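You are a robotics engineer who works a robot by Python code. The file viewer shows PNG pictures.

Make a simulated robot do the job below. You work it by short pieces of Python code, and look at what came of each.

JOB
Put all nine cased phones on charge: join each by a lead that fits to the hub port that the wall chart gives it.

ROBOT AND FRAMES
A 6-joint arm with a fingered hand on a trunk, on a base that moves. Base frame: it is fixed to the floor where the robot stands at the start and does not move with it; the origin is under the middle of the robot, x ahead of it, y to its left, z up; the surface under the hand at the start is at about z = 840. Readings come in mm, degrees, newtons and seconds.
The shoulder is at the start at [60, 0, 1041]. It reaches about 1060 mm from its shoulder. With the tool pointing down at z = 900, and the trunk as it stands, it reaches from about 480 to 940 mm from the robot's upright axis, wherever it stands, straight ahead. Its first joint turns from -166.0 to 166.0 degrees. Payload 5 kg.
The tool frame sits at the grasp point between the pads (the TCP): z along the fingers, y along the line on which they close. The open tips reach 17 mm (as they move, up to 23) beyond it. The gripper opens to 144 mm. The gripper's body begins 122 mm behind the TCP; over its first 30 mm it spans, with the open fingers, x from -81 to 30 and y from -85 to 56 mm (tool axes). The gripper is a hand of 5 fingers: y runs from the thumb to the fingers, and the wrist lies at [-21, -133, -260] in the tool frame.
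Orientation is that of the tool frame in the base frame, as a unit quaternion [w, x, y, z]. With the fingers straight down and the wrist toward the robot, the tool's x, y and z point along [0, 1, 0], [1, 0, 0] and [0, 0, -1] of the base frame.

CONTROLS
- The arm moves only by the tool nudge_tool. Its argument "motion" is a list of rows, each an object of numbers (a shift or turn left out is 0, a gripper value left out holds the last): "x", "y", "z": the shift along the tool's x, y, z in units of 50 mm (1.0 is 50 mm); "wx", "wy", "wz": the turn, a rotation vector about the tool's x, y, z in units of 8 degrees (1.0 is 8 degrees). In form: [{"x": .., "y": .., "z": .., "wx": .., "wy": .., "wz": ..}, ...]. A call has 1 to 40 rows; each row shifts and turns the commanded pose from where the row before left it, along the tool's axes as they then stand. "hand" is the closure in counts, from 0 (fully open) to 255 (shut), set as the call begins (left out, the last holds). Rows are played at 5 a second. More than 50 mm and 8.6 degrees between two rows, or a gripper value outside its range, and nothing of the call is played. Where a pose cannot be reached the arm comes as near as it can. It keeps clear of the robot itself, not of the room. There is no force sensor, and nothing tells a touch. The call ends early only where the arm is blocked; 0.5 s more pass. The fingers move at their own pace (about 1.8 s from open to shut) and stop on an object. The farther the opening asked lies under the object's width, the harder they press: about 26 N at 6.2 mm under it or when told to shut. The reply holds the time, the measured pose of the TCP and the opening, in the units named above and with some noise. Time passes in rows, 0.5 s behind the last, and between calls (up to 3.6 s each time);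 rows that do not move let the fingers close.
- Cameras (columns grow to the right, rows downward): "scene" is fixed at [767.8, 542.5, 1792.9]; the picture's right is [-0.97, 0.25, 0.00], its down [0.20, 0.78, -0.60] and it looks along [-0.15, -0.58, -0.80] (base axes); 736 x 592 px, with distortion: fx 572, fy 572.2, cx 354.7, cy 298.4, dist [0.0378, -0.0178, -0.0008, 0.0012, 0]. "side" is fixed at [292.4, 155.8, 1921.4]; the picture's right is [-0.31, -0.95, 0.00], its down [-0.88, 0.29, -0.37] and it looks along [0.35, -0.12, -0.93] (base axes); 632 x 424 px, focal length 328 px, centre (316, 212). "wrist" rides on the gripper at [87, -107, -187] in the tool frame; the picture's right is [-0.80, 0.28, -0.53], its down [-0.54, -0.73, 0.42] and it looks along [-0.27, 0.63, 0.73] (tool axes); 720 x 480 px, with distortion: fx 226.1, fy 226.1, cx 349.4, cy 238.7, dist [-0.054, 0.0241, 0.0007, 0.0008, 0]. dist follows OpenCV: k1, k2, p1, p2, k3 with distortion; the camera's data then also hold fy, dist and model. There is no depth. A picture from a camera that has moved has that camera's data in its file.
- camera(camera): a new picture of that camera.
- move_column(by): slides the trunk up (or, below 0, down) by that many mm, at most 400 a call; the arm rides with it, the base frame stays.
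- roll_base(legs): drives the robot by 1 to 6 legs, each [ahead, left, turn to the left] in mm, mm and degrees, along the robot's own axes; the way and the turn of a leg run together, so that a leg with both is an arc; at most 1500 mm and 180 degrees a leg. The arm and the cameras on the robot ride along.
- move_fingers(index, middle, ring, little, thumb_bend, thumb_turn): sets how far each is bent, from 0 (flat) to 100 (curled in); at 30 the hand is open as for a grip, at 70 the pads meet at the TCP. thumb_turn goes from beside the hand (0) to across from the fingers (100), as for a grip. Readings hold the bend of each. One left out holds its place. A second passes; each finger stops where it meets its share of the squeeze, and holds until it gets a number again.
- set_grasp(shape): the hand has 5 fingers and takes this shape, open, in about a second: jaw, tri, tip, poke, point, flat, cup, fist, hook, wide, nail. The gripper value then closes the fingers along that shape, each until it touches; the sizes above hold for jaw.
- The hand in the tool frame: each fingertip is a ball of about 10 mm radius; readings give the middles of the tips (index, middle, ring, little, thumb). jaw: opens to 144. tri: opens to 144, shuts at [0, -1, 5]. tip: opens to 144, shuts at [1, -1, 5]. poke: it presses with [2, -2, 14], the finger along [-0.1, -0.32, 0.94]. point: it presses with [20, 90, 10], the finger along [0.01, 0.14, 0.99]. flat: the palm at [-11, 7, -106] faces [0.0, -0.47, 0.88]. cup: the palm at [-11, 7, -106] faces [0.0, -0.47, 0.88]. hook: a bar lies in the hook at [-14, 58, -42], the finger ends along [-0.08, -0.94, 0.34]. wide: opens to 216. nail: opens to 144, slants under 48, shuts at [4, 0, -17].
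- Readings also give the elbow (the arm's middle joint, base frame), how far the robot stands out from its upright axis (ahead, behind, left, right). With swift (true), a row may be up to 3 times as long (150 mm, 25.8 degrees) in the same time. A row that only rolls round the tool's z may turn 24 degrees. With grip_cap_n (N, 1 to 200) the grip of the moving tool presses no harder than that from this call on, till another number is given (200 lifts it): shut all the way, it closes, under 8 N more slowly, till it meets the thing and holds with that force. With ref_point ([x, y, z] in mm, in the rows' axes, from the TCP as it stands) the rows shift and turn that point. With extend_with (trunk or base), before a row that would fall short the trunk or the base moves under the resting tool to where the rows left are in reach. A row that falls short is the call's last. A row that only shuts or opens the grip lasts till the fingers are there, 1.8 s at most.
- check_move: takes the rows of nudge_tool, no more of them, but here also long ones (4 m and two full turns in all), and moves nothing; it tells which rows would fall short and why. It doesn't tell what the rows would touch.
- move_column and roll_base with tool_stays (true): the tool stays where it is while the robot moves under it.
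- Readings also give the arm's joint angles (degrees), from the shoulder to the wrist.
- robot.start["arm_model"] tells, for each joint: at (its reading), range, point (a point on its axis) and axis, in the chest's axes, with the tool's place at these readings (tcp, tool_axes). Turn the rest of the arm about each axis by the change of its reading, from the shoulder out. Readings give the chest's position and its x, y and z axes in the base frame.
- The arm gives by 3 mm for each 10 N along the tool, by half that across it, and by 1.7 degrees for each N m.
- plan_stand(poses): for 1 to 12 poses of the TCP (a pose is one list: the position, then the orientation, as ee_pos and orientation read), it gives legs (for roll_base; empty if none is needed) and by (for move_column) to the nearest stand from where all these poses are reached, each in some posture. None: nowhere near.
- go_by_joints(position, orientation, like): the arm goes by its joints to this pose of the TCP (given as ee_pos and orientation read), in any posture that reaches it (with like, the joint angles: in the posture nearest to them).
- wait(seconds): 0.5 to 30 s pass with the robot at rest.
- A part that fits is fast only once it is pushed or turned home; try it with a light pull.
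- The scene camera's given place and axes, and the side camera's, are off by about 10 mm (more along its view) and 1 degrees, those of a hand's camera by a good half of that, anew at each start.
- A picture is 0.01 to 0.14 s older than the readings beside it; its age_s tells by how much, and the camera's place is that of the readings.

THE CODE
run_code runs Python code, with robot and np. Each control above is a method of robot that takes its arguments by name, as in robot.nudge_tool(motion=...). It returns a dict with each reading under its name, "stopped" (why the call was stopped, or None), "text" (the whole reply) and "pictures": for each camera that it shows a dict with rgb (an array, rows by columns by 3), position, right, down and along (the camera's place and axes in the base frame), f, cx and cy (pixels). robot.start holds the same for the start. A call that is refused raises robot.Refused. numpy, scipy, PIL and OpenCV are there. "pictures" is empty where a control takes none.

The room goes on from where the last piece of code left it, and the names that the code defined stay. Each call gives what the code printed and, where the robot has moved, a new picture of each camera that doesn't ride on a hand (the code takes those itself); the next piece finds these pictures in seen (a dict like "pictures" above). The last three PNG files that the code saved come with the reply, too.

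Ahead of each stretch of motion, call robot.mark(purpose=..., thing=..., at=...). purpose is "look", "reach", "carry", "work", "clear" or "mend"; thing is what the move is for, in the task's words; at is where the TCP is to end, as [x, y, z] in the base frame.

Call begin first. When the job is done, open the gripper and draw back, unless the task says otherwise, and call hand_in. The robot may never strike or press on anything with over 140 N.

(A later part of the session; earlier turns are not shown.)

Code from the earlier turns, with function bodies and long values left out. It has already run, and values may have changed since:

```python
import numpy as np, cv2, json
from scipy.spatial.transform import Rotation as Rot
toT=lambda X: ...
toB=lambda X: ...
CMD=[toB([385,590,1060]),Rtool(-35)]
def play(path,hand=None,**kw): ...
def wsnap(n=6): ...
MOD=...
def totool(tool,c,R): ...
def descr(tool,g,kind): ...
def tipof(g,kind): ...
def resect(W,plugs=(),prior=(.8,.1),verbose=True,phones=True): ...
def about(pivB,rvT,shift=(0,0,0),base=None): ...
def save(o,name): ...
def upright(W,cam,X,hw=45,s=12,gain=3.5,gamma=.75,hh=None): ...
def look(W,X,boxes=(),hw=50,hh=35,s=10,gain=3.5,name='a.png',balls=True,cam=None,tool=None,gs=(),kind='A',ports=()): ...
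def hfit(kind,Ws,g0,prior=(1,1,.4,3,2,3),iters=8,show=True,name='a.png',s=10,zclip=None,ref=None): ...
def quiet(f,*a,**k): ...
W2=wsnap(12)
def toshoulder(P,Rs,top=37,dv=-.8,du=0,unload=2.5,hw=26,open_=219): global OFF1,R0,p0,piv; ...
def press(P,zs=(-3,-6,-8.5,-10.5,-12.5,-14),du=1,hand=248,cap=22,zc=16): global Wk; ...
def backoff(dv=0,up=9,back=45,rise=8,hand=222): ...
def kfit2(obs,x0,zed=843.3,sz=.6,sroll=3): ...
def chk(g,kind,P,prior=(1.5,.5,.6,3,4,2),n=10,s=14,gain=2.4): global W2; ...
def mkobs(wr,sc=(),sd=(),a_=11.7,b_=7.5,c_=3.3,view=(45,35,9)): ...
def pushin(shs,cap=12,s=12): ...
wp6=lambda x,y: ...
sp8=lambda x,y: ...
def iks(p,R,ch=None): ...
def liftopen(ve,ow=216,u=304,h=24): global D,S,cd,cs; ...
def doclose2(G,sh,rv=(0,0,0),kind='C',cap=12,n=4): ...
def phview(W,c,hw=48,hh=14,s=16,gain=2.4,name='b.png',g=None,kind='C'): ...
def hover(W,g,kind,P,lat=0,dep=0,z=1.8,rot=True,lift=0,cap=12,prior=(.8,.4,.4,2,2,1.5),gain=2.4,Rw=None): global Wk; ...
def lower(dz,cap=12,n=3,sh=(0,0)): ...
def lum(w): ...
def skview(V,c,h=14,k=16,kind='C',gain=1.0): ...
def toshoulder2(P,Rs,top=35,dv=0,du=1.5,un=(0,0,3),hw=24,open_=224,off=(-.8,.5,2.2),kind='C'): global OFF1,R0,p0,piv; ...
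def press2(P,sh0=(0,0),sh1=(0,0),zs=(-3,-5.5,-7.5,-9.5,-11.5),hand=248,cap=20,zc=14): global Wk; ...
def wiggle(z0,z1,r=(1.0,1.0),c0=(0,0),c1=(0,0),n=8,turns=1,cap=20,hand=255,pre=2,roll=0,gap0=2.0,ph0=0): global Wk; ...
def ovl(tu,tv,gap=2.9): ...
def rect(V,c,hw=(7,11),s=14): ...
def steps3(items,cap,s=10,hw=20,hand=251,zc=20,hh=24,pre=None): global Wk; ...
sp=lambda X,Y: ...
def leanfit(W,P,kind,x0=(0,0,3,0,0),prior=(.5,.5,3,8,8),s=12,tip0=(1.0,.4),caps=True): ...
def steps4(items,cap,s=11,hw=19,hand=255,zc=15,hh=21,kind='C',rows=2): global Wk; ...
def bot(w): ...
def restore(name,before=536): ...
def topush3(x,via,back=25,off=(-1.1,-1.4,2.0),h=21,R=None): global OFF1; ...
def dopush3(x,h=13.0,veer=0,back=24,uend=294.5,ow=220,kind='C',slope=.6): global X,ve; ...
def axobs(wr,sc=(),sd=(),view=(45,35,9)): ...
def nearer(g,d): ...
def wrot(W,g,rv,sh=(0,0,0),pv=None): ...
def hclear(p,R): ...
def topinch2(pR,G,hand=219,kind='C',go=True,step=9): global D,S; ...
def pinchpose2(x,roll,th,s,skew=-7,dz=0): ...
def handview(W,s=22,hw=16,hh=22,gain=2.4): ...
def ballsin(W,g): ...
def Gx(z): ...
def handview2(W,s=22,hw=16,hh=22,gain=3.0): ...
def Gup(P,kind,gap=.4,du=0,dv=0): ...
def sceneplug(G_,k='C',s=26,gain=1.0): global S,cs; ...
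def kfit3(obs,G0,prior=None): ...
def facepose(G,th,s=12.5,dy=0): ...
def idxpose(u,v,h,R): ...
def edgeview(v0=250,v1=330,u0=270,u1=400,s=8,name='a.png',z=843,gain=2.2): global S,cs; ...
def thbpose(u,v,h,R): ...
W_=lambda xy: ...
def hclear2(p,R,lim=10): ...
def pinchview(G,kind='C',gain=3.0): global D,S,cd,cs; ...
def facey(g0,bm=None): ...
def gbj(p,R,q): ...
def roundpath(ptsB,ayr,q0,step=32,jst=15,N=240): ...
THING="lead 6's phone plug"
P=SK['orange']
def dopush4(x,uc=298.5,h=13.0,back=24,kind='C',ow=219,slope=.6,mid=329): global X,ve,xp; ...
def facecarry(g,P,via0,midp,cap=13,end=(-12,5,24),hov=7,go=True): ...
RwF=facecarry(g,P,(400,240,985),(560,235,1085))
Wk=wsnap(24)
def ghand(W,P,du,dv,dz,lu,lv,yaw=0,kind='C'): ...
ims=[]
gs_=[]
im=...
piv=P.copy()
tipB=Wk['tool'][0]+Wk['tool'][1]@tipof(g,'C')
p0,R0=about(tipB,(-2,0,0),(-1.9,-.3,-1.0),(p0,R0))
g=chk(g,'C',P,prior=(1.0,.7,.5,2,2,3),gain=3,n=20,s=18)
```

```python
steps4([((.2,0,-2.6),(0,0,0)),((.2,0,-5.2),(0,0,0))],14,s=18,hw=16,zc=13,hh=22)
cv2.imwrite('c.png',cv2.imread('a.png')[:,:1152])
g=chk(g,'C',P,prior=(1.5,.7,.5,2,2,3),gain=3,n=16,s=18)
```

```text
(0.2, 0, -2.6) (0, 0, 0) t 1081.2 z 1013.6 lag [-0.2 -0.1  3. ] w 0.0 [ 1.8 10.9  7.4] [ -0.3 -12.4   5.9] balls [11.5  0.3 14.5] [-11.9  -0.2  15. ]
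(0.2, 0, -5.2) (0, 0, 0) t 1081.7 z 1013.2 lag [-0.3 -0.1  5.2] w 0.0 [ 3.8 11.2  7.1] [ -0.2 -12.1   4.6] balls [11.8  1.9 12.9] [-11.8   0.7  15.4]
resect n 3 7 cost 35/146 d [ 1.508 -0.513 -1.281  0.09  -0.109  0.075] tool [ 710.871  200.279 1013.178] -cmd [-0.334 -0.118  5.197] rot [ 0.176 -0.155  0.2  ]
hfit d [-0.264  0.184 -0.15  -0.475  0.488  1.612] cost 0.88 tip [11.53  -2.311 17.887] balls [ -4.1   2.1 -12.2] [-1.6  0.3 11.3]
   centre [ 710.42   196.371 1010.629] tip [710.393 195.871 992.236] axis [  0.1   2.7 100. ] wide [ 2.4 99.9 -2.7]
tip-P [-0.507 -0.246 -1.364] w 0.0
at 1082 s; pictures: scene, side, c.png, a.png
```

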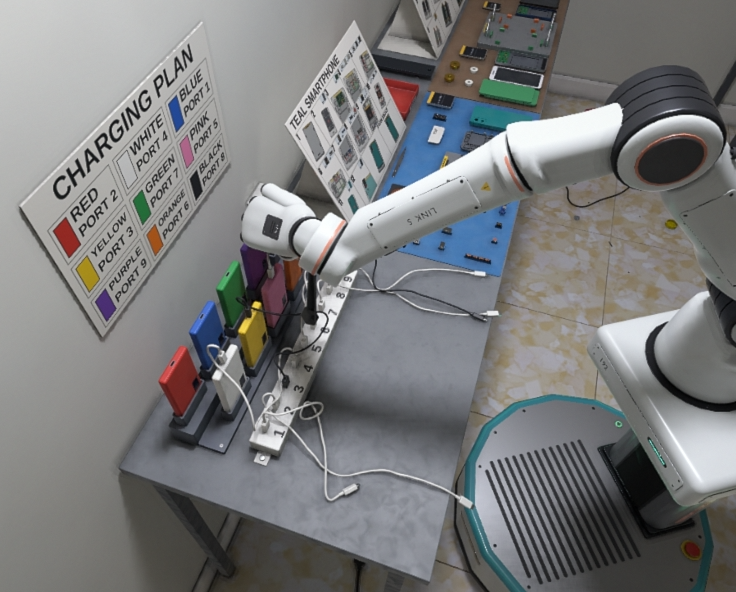

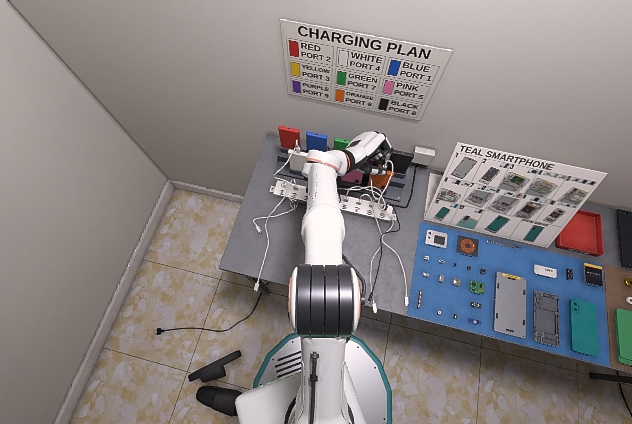

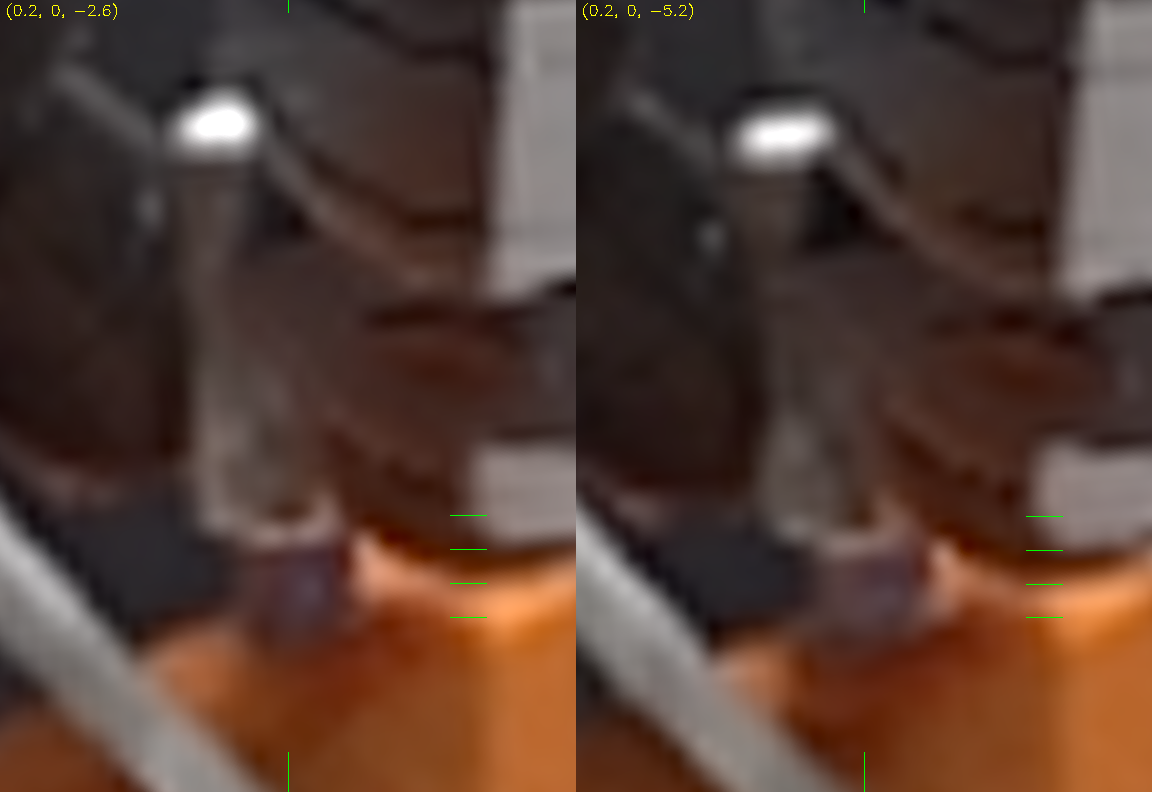

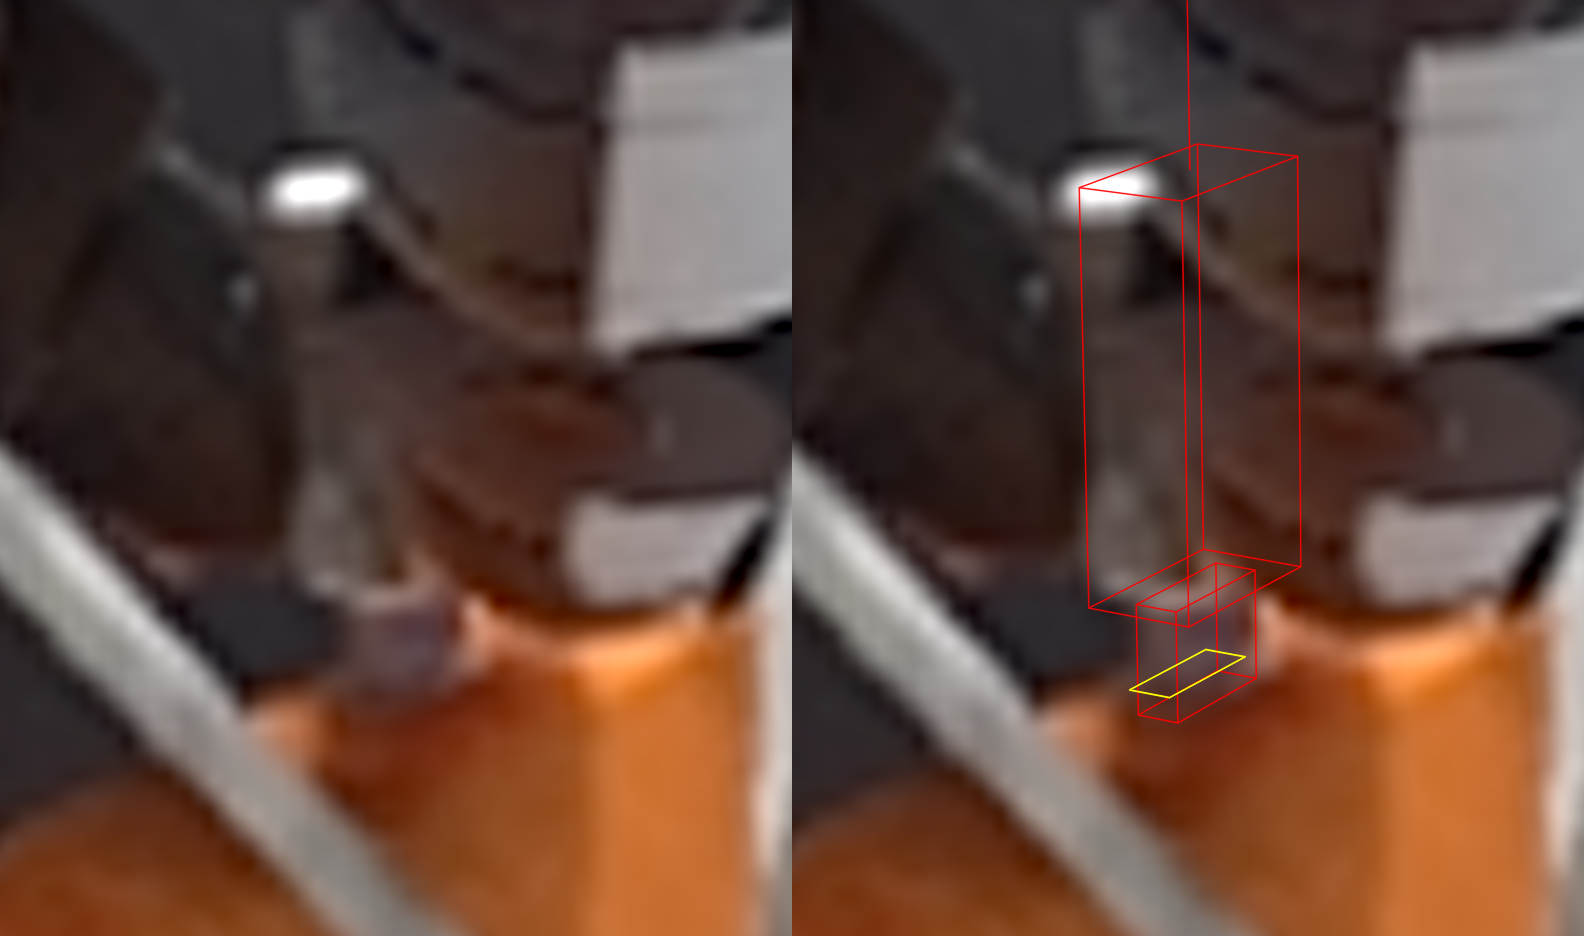

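```python
play([about(piv,(0,0,0),sh,(p0,R0)) for sh in [(.2,0,-2.2),(.2,.6,-2.2),(.2,1.3,-2.8),(-.4,1.0,-3.0),(.6,.9,-3.2),(.1,.7,-3.4)]],hand=255,grip_cap_n=13)
steps4([((.1,.6,-3.6),(0,0,0)),((0,.4,-5.6),(0,0,0))],13,s=18,hw=16,zc=13,hh=22,rows=1)
cv2.imwrite('c.png',cv2.imread('a.png')[:,:1152])
g=chk(g,'C',P,prior=(1.5,.7,.5,2,2,3),gain=3,n=16,s=18)
```

```text
t 1083.2 T [ 711.812  200.679 1014.3  ] alpha 5.1 y [0.996 0.003 0.086] w 0.0 stop None q [19.3, 37.8, 0.0, 90.5, 111.2, -52.1, -106.2] chest [50.3, 201.4, 1169.4]
   n 6 cmd [ 711.104  201.097 1009.78 ] meas-cmd [ 0.708 -0.417  4.52 ] rot [-0.012 -0.112  0.17 ] tips [3.8, 11.2, 7.1] [-0.2, -12.1, 4.6]
(0.1, 0.6, -3.6) (0, 0, 0) t 1083.5 z 1013.6 lag [-0.5 -0.2  4. ] w 0.0 [ 3.8 11.2  7.1] [ -0.2 -12.1   4.6] balls [11.5  2.4 13.3] [-12.1   1.3  15.8]
(0, 0.4, -5.6) (0, 0, 0) t 1084.1 z 1012.9 lag [-0.1  0.3  5.4] w 0.0 [ 3.8 11.2  7.1] [ -0.2 -12.1   4.6] balls [11.8  2.7 12.6] [-11.8   1.6  15.2]
resect n 3 7 cost 37/145 d [ 0.879  1.013 -0.315 -0.022 -0.056  0.161] tool [ 710.91   201.138 1012.93 ] -cmd [-0.094  0.341  5.35 ] rot [ 0.097 -0.16   0.185]
hfit d [ 0.044  0.213 -0.074 -0.306  0.063  0.141] cost 0.83 tip [11.624 -2.25  17.745] balls [ -4.1   1.9 -12.2] [-1.7 -0.  11.4]
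   centre [ 710.538  197.439 1010.425] tip [710.491 196.868 992.034] axis [  0.3   3.1 100. ] wide [ 3.  99.9 -3.1]
tip-P [-0.409  0.752 -1.566] w 0.0
at 1084 s; pictures: scene, side, c.png, a.png
```

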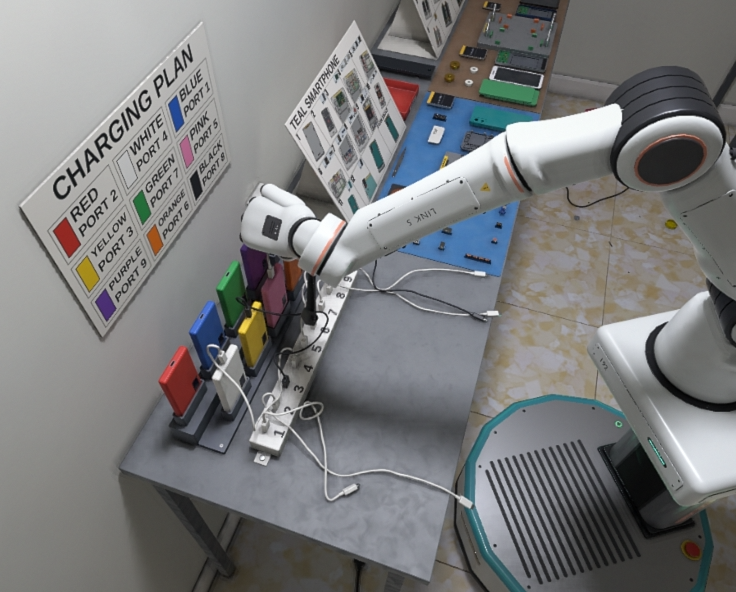

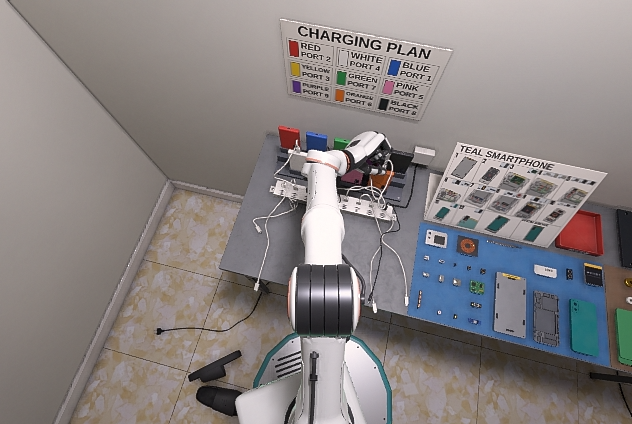

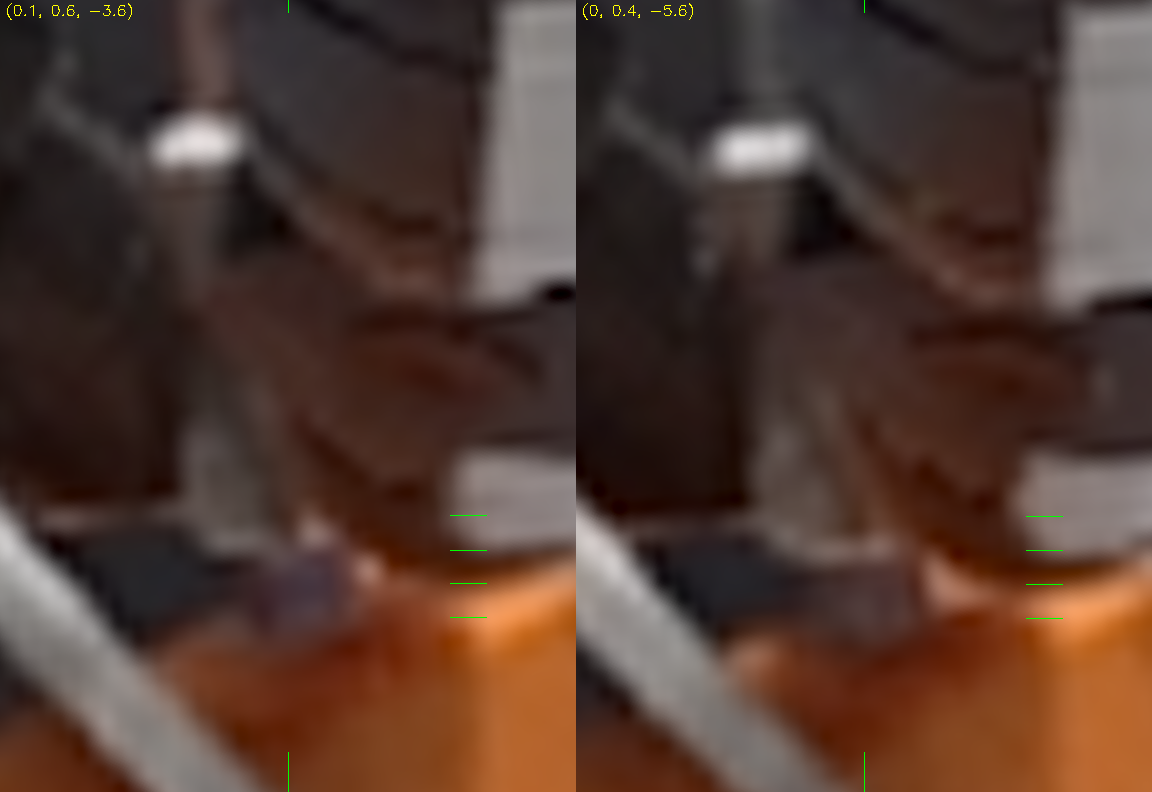

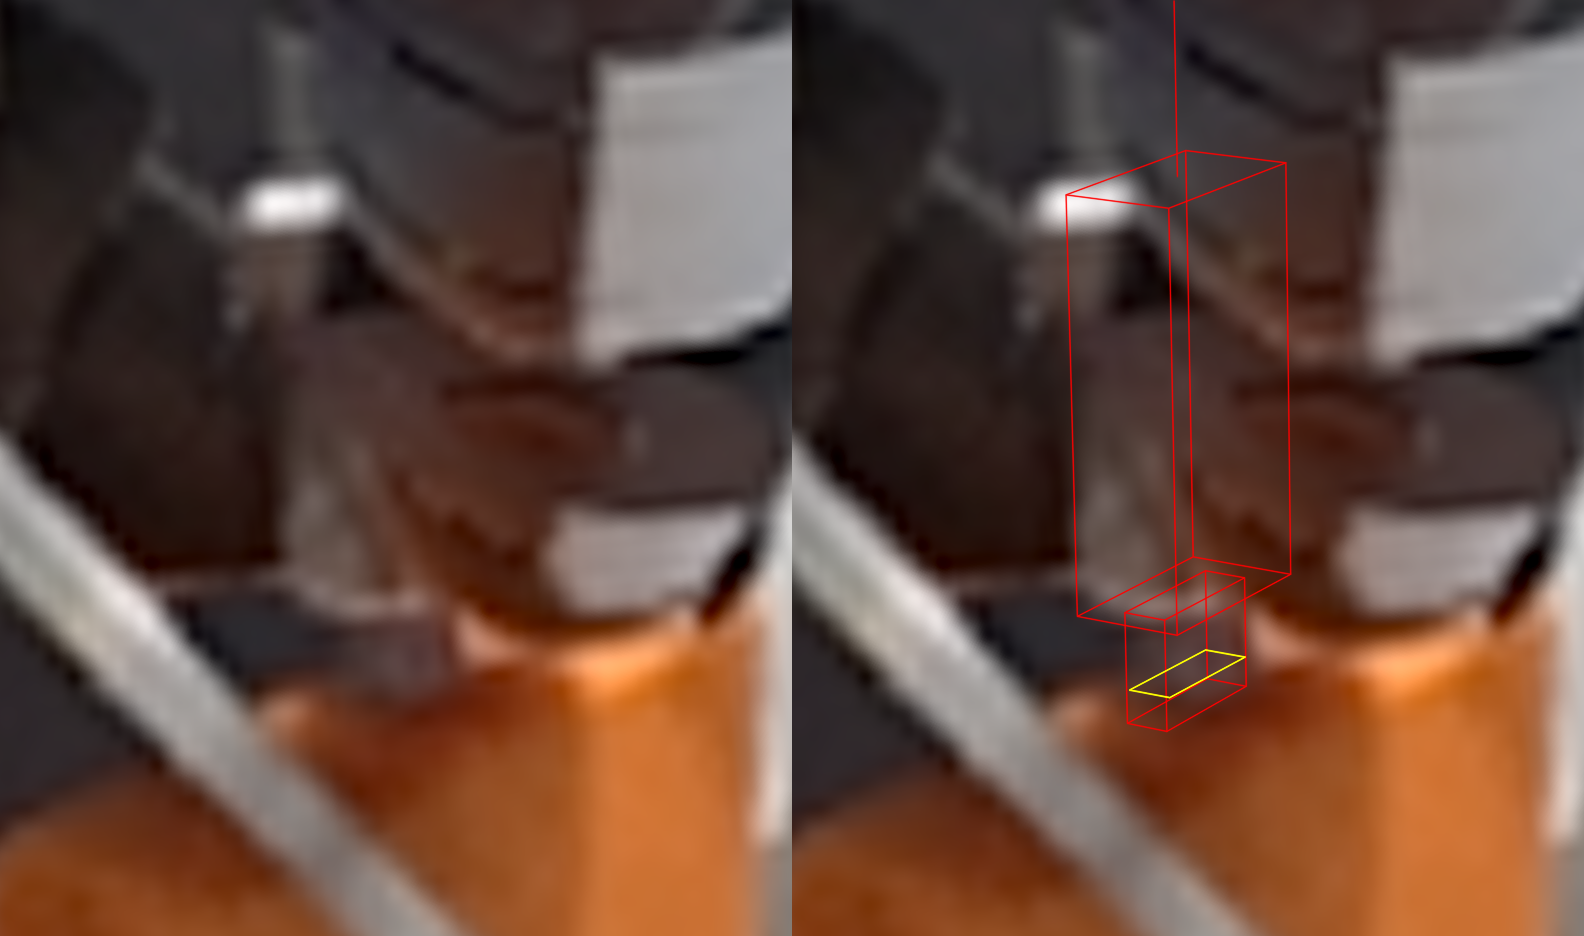

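```python
steps4([((-.5,-1.2,-5.6),(0,0,0)),((-.6,-1.7,-7.6),(0,0,0))],13,s=18,hw=16,zc=13,hh=22,rows=2)
cv2.imwrite('c.png',cv2.imread('a.png')[:,:1152])
g=chk(g,'C',P,prior=(1.5,.7,.5,2,2,3),gain=3,n=16,s=18)
```

```text
(-0.5, -1.2, -5.6) (0, 0, 0) t 1084.6 z 1013.1 lag [0.2 1.3 5.5] w 0.0 [ 3.8 11.2  7.1] [ -0.2 -12.1   4.6] balls [11.7  2.1 12.8] [-11.9   0.9  15.3]
(-0.6, -1.7, -7.6) (0, 0, 0) t 1085.1 z 1013.1 lag [0.2 1.4 7.5] w 0.0 [ 3.8 11.2  7.1] [  0.8 -12.    4.6] balls [11.5  1.7 12.8] [-11.9   1.2  14.6]
resect n 3 7 cost 36/148 d [-0.086 -0.097 -1.09   0.07   0.005  0.066] tool [ 710.56   200.091 1013.057] -cmd [0.155 1.394 7.477] rot [ 0.207 -0.281  0.303]
hfit d [ 0.132  0.255 -0.377 -0.765  0.585  1.663] cost 1.03 tip [11.332 -2.061 17.847] balls [ -4.1   1.9 -11.8] [-2.6  0.4 11.6]
   centre [ 710.585  196.644 1010.669] tip [710.371 195.582 992.301] axis [ 1.2  5.8 99.8] wide [ 4.1 99.7 -5.8]
tip-P [-0.529 -0.534 -1.299] w 0.0
at 1085 s; pictures: scene, side, c.png, a.png
```

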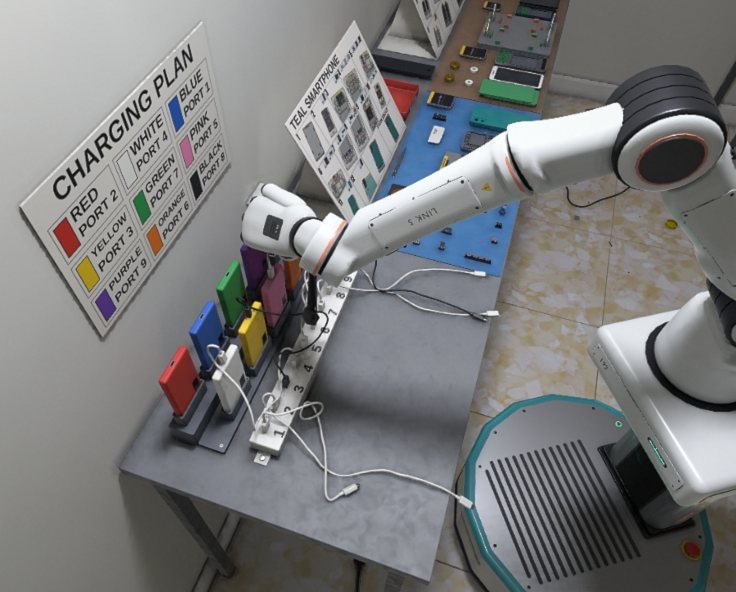

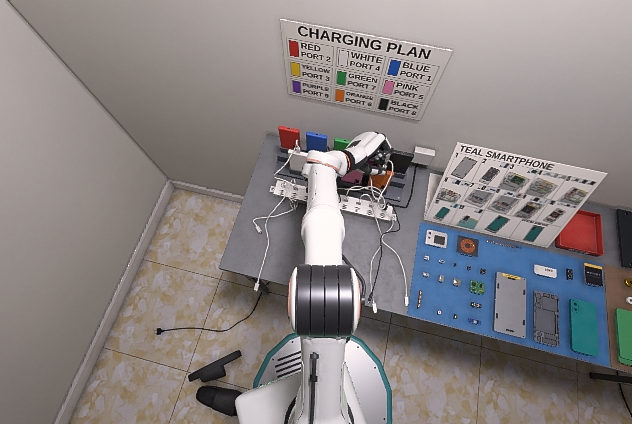

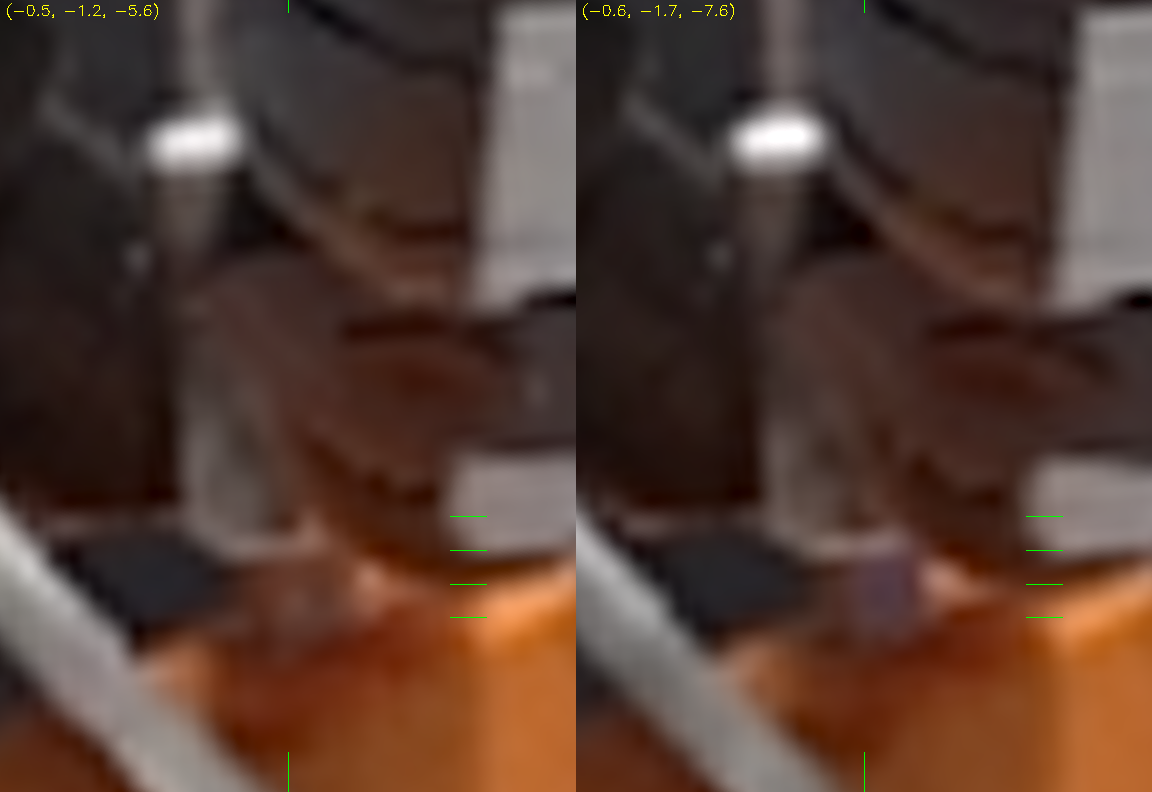

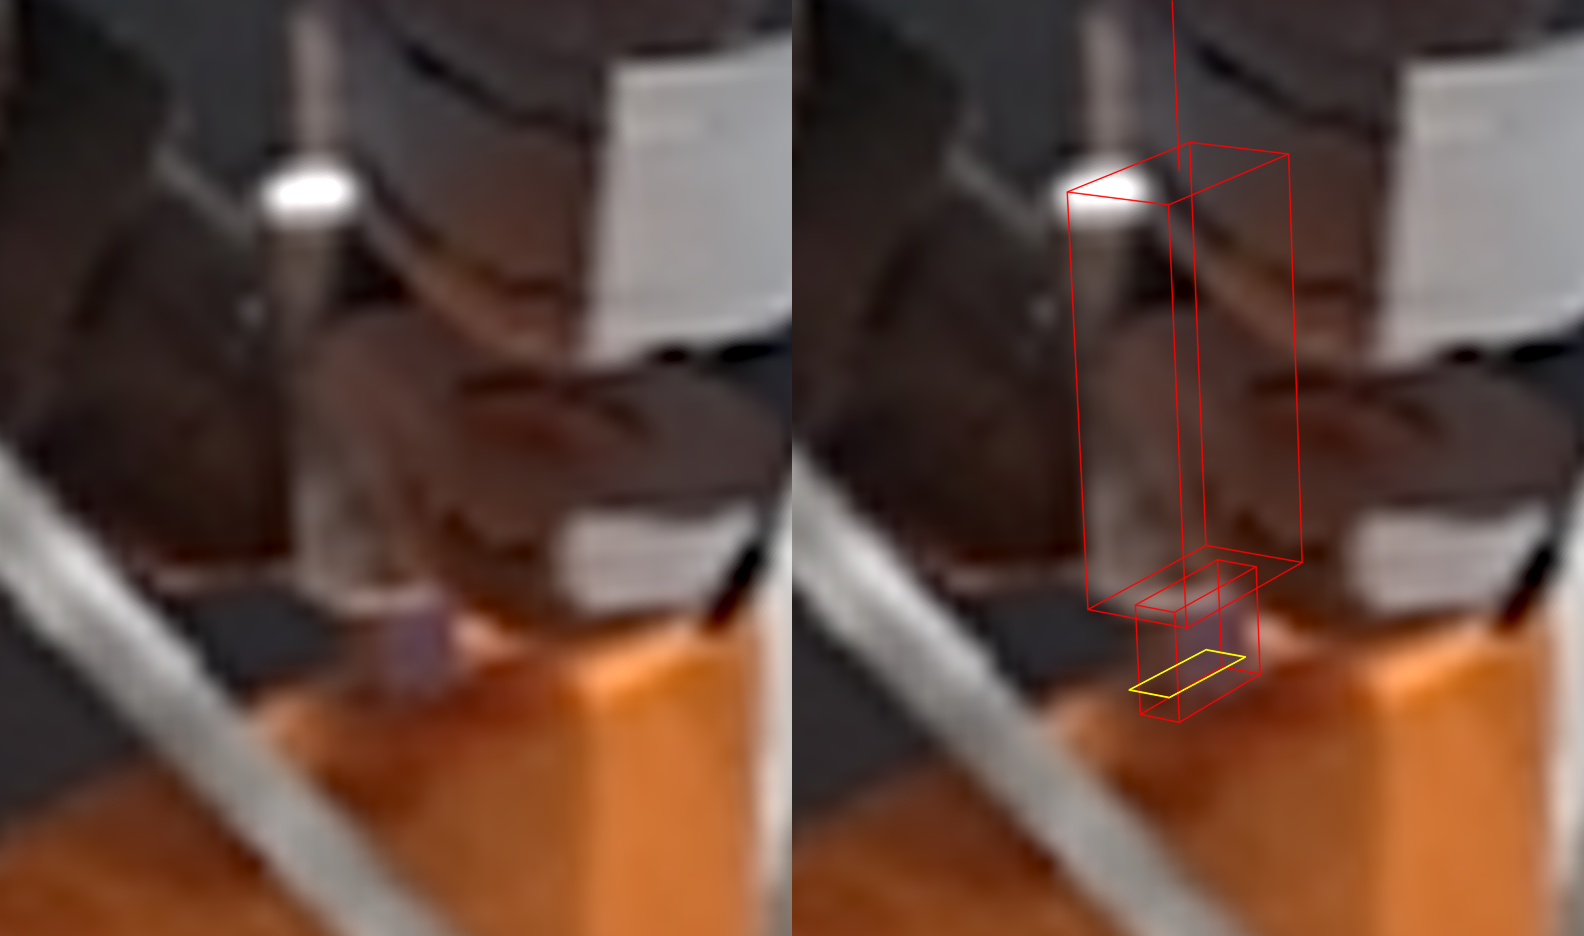

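```python
piv=Wk['tool'][0]+Wk['tool'][1]@np.array([1.5,-.5,5.5])-(Wk['tool'][0]-CMD[0])-toB([-.6,-1.7,-7.6])
robot.mark(purpose='work',thing=THING,at=list(p0+[0,0,-6]))
steps4([((-.7,-1.5,-4.6),(3,0,0)),((-.7,-1.5,-5.0),(7,0,0)),((-.7,-1.5,-5.4),(11,0,0))],11,s=18,hw=16,zc=13,hh=22,rows=2)
```

```text
(-0.7, -1.5, -4.6) (3, 0, 0) t 1085.7 z 1013.3 lag [-0.7  0.5  4.6] w 0.0 [ 1.  11.3  7.3] [  1.  -13.6   4.8] balls [10.5 -1.1 14.6] [-14.5   0.5  14.3]
(-0.7, -1.5, -5.0) (7, 0, 0) t 1086.4 z 1013.3 lag [-0.6 -0.1  4.9] w 0.0 [ 1.  10.3  7.1] [  1.  -13.6   4.8] balls [ 9.6 -1.5 14.4] [-14.4   0.   14.2]
(-0.7, -1.5, -5.4) (11, 0, 0) t 1086.9 z 1013.2 lag [-0.4 -0.4  5. ] w 0.0 [ 1.  10.3  7.1] [  1.  -13.6   4.8] balls [ 9.7 -1.8 14. ] [-14.2  -0.3  13.9]
at 1087 s; pictures: scene, side, a.png
```

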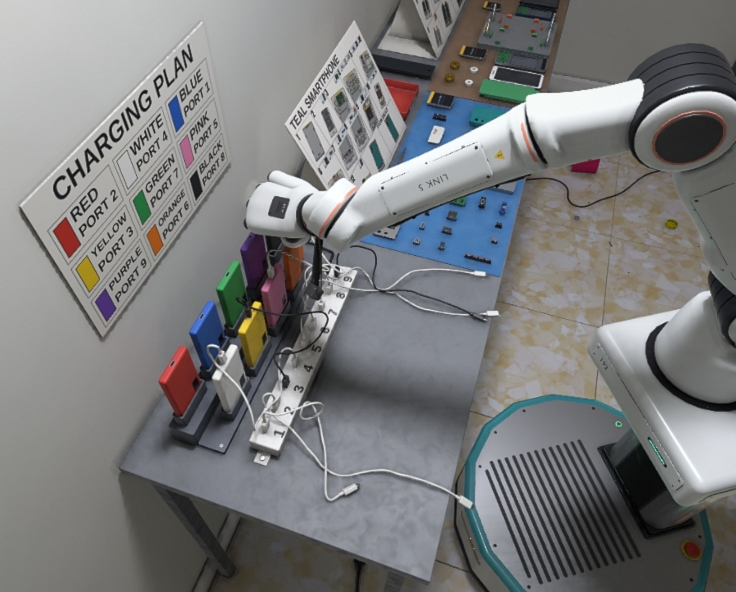

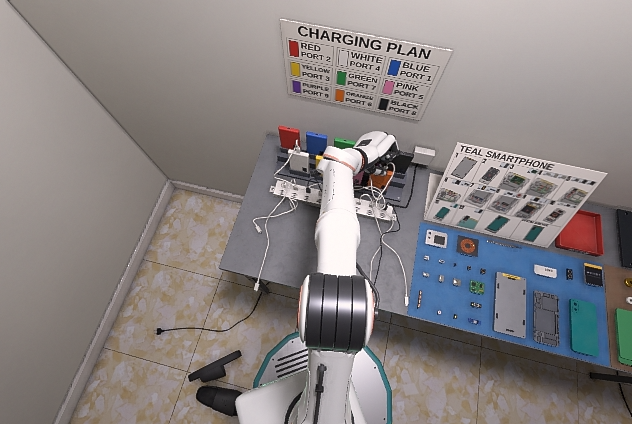

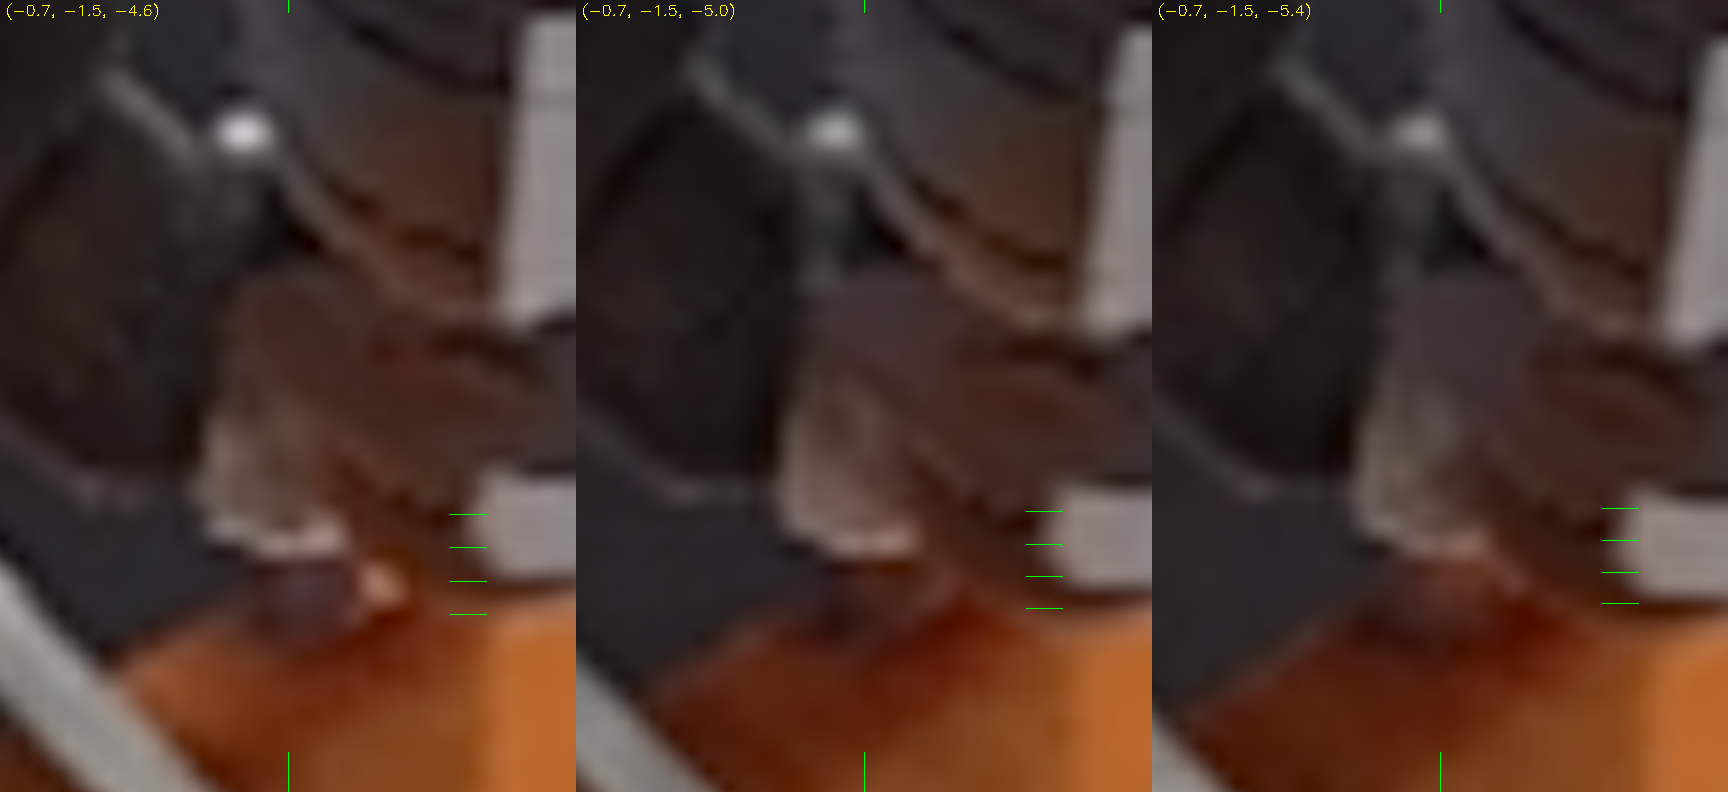

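```python
steps4([((.9,.4,-5.6),(13,0,0)),((1.0,.5,-7.6),(14,0,0)),((1.0,.4,-9.4),(14,0,0))],13,s=18,hw=16,zc=13,hh=22,rows=2)
```

```text
(0.9, 0.4, -5.6) (13, 0, 0) t 1087.4 z 1012.9 lag [-0.9 -1.8  4.8] w 0.0 [2.  9.8 7.7] [  0.3 -12.9   5.9] balls [10.5 -0.8 12.5] [-12.4  -1.   13.1]
(1.0, 0.5, -7.6) (14, 0, 0) t 1087.8 z 1012.2 lag [-1.1 -1.4  6.1] w 0.0 [2.  9.8 7.7] [  0.3 -12.9   5.9] balls [10.4 -0.4 11.8] [-12.5  -0.5  12.4]
(1.0, 0.4, -9.4) (14, 0, 0) t 1088.4 z 1011.3 lag [-1.  -1.2  7. ] w 0.0 [2.  9.8 7.7] [  0.3 -12.9   5.9] balls [10.4 -0.2 10.8] [-12.4  -0.4  11.5]
at 1088 s; pictures: scene, side, a.png
```

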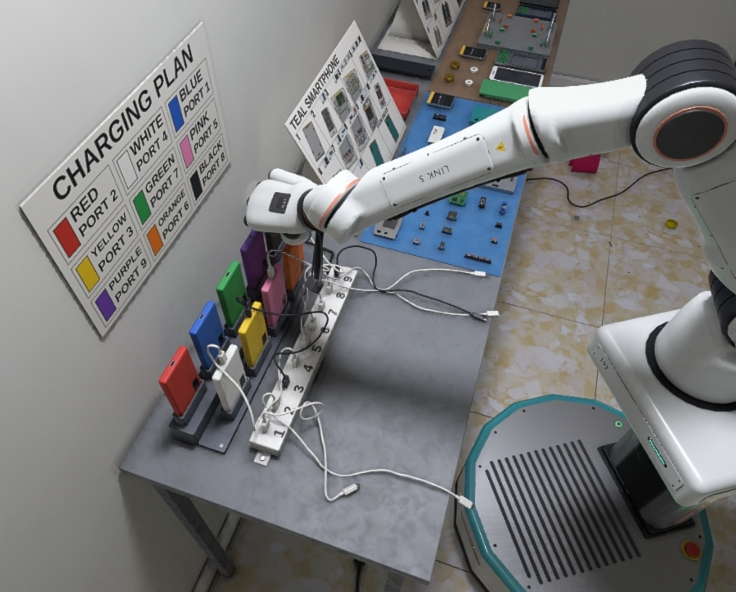

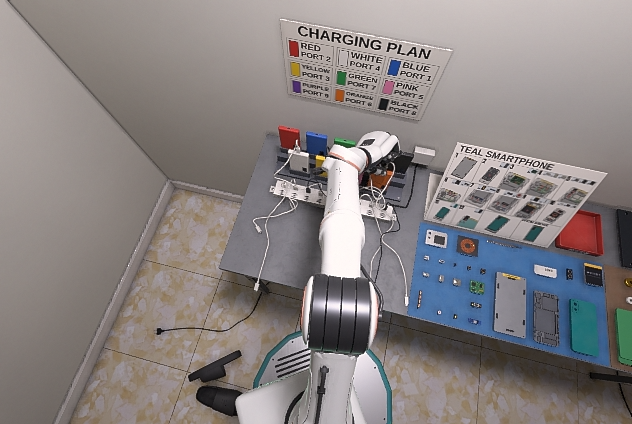

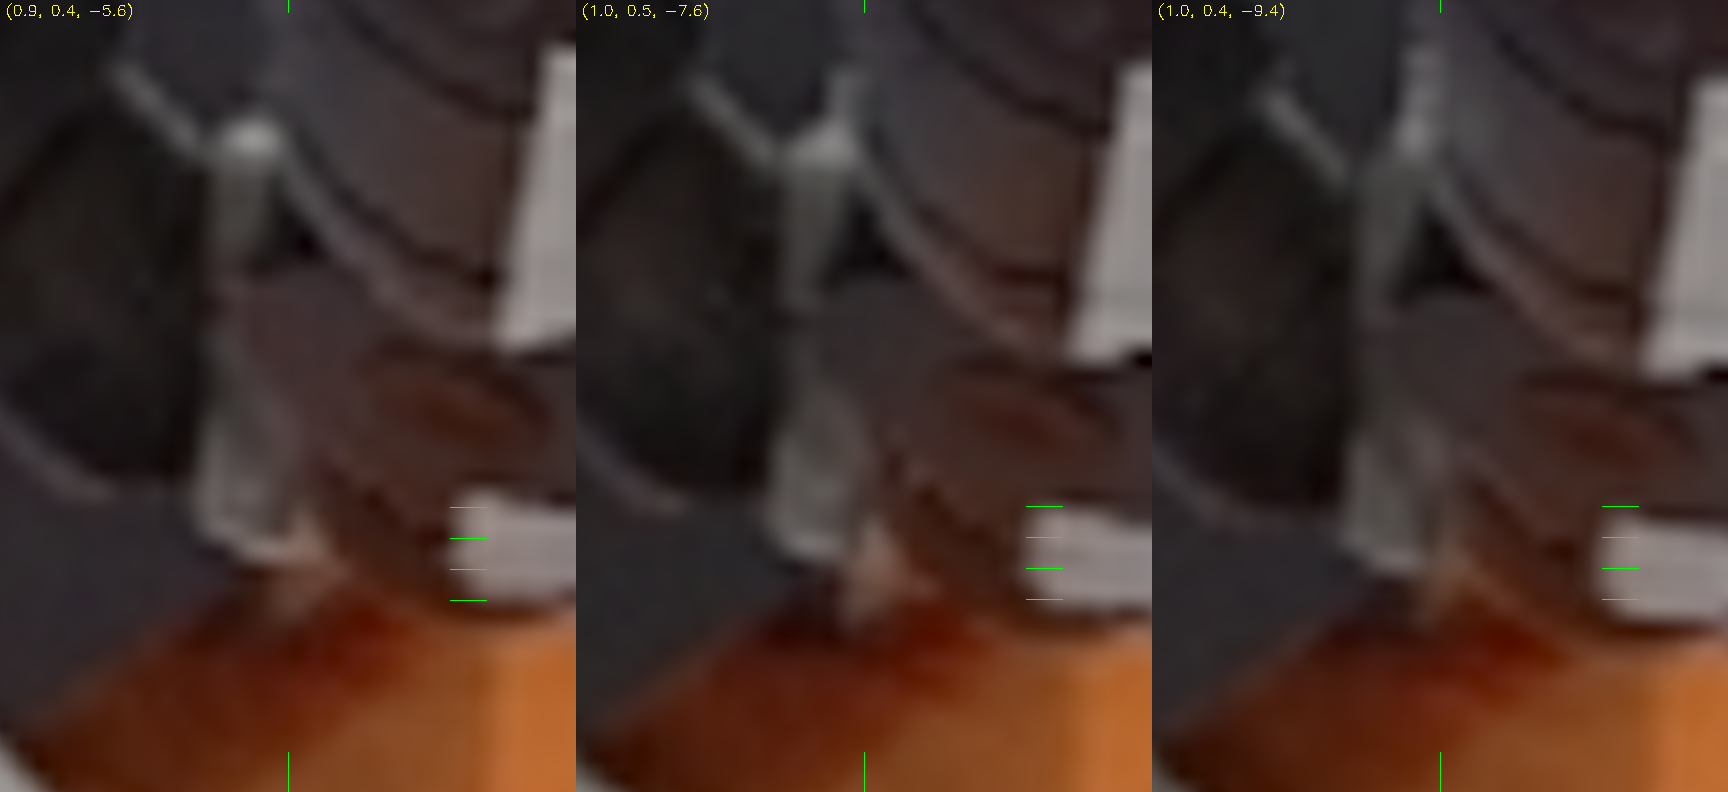

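```python
steps4([((1.5,1.4,-11.0),(14,0,0)),((1.5,1.4,-12.6),(14,0,0))],14,s=18,hw=16,zc=13,hh=22,rows=2); cv2.imwrite('c.png',cv2.imread('a.png')[:,:1152])
quiet(play,[about(piv,(14,0,0),(1.2,1.0,-8.2),(p0,R0))],hand=255,grip_cap_n=14)
quiet(play,[about(piv,(14,0,0),(1.0,1.0,-7.5),(p0,R0))]*2,hand=226)
steps4([((1.0,1.2,-.5),(17,0,0))],13,s=18,hw=16,zc=13,hh=22,hand=226)
Wk=wsnap(20); resect(Wk)
Gs,im=leanfit(Wk,P,'C',x0=(0,0,2.5,0,0),tip0=(0.0,0.0))
look(Wk,P+[0,0,13],hw=17,hh=24,s=18,gain=2.6,gs=[totool(Wk['tool'],*Gs)],tool=Wk['tool'],cam=Wk['camr'],ports=[P],name='a.png',kind='C',balls=False)
```

```text
(1.5, 1.4, -11.0) (14, 0, 0) t 1089.0 z 1009.9 lag [-1.  -2.3  7.2] w 0.0 [ 3.3 11.2  7.7] [  0.  -12.1   5.1] balls [12.3  0.8  8.9] [-11.2  -0.4  11.1]
(1.5, 1.4, -12.6) (14, 0, 0) t 1089.5 z 1008.4 lag [-0.8 -2.1  7.3] w 0.0 [ 3.3 11.2  7.7] [  0.  -12.1   5.1] balls [12.6  0.9  7.3] [-11.   -0.2   9.5]
(1.0, 1.2, -0.5) (17, 0, 0) t 1092.4 z 1015.2 lag [-1. -1.  2.] w 16.9 [ 1.1 18.3  6.2] [ -0.1 -19.8   4.1] balls [18.8  0.6 17.2] [-19.3   1.2  16.5]
resect n 5 7 cost 46/170 d [ 0.776 -1.246 -1.515  0.017  0.057  0.148] tool [ 711.04   198.968 1015.251] -cmd [-0.964 -1.048  1.969] rot [-0.01  -0.04   0.344]
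tip -0.03 0.08 gap -0.05 lean u 3.8 v -3.9 cost 1.42
at 1092 s; pictures: scene, side, c.png, a.png
```

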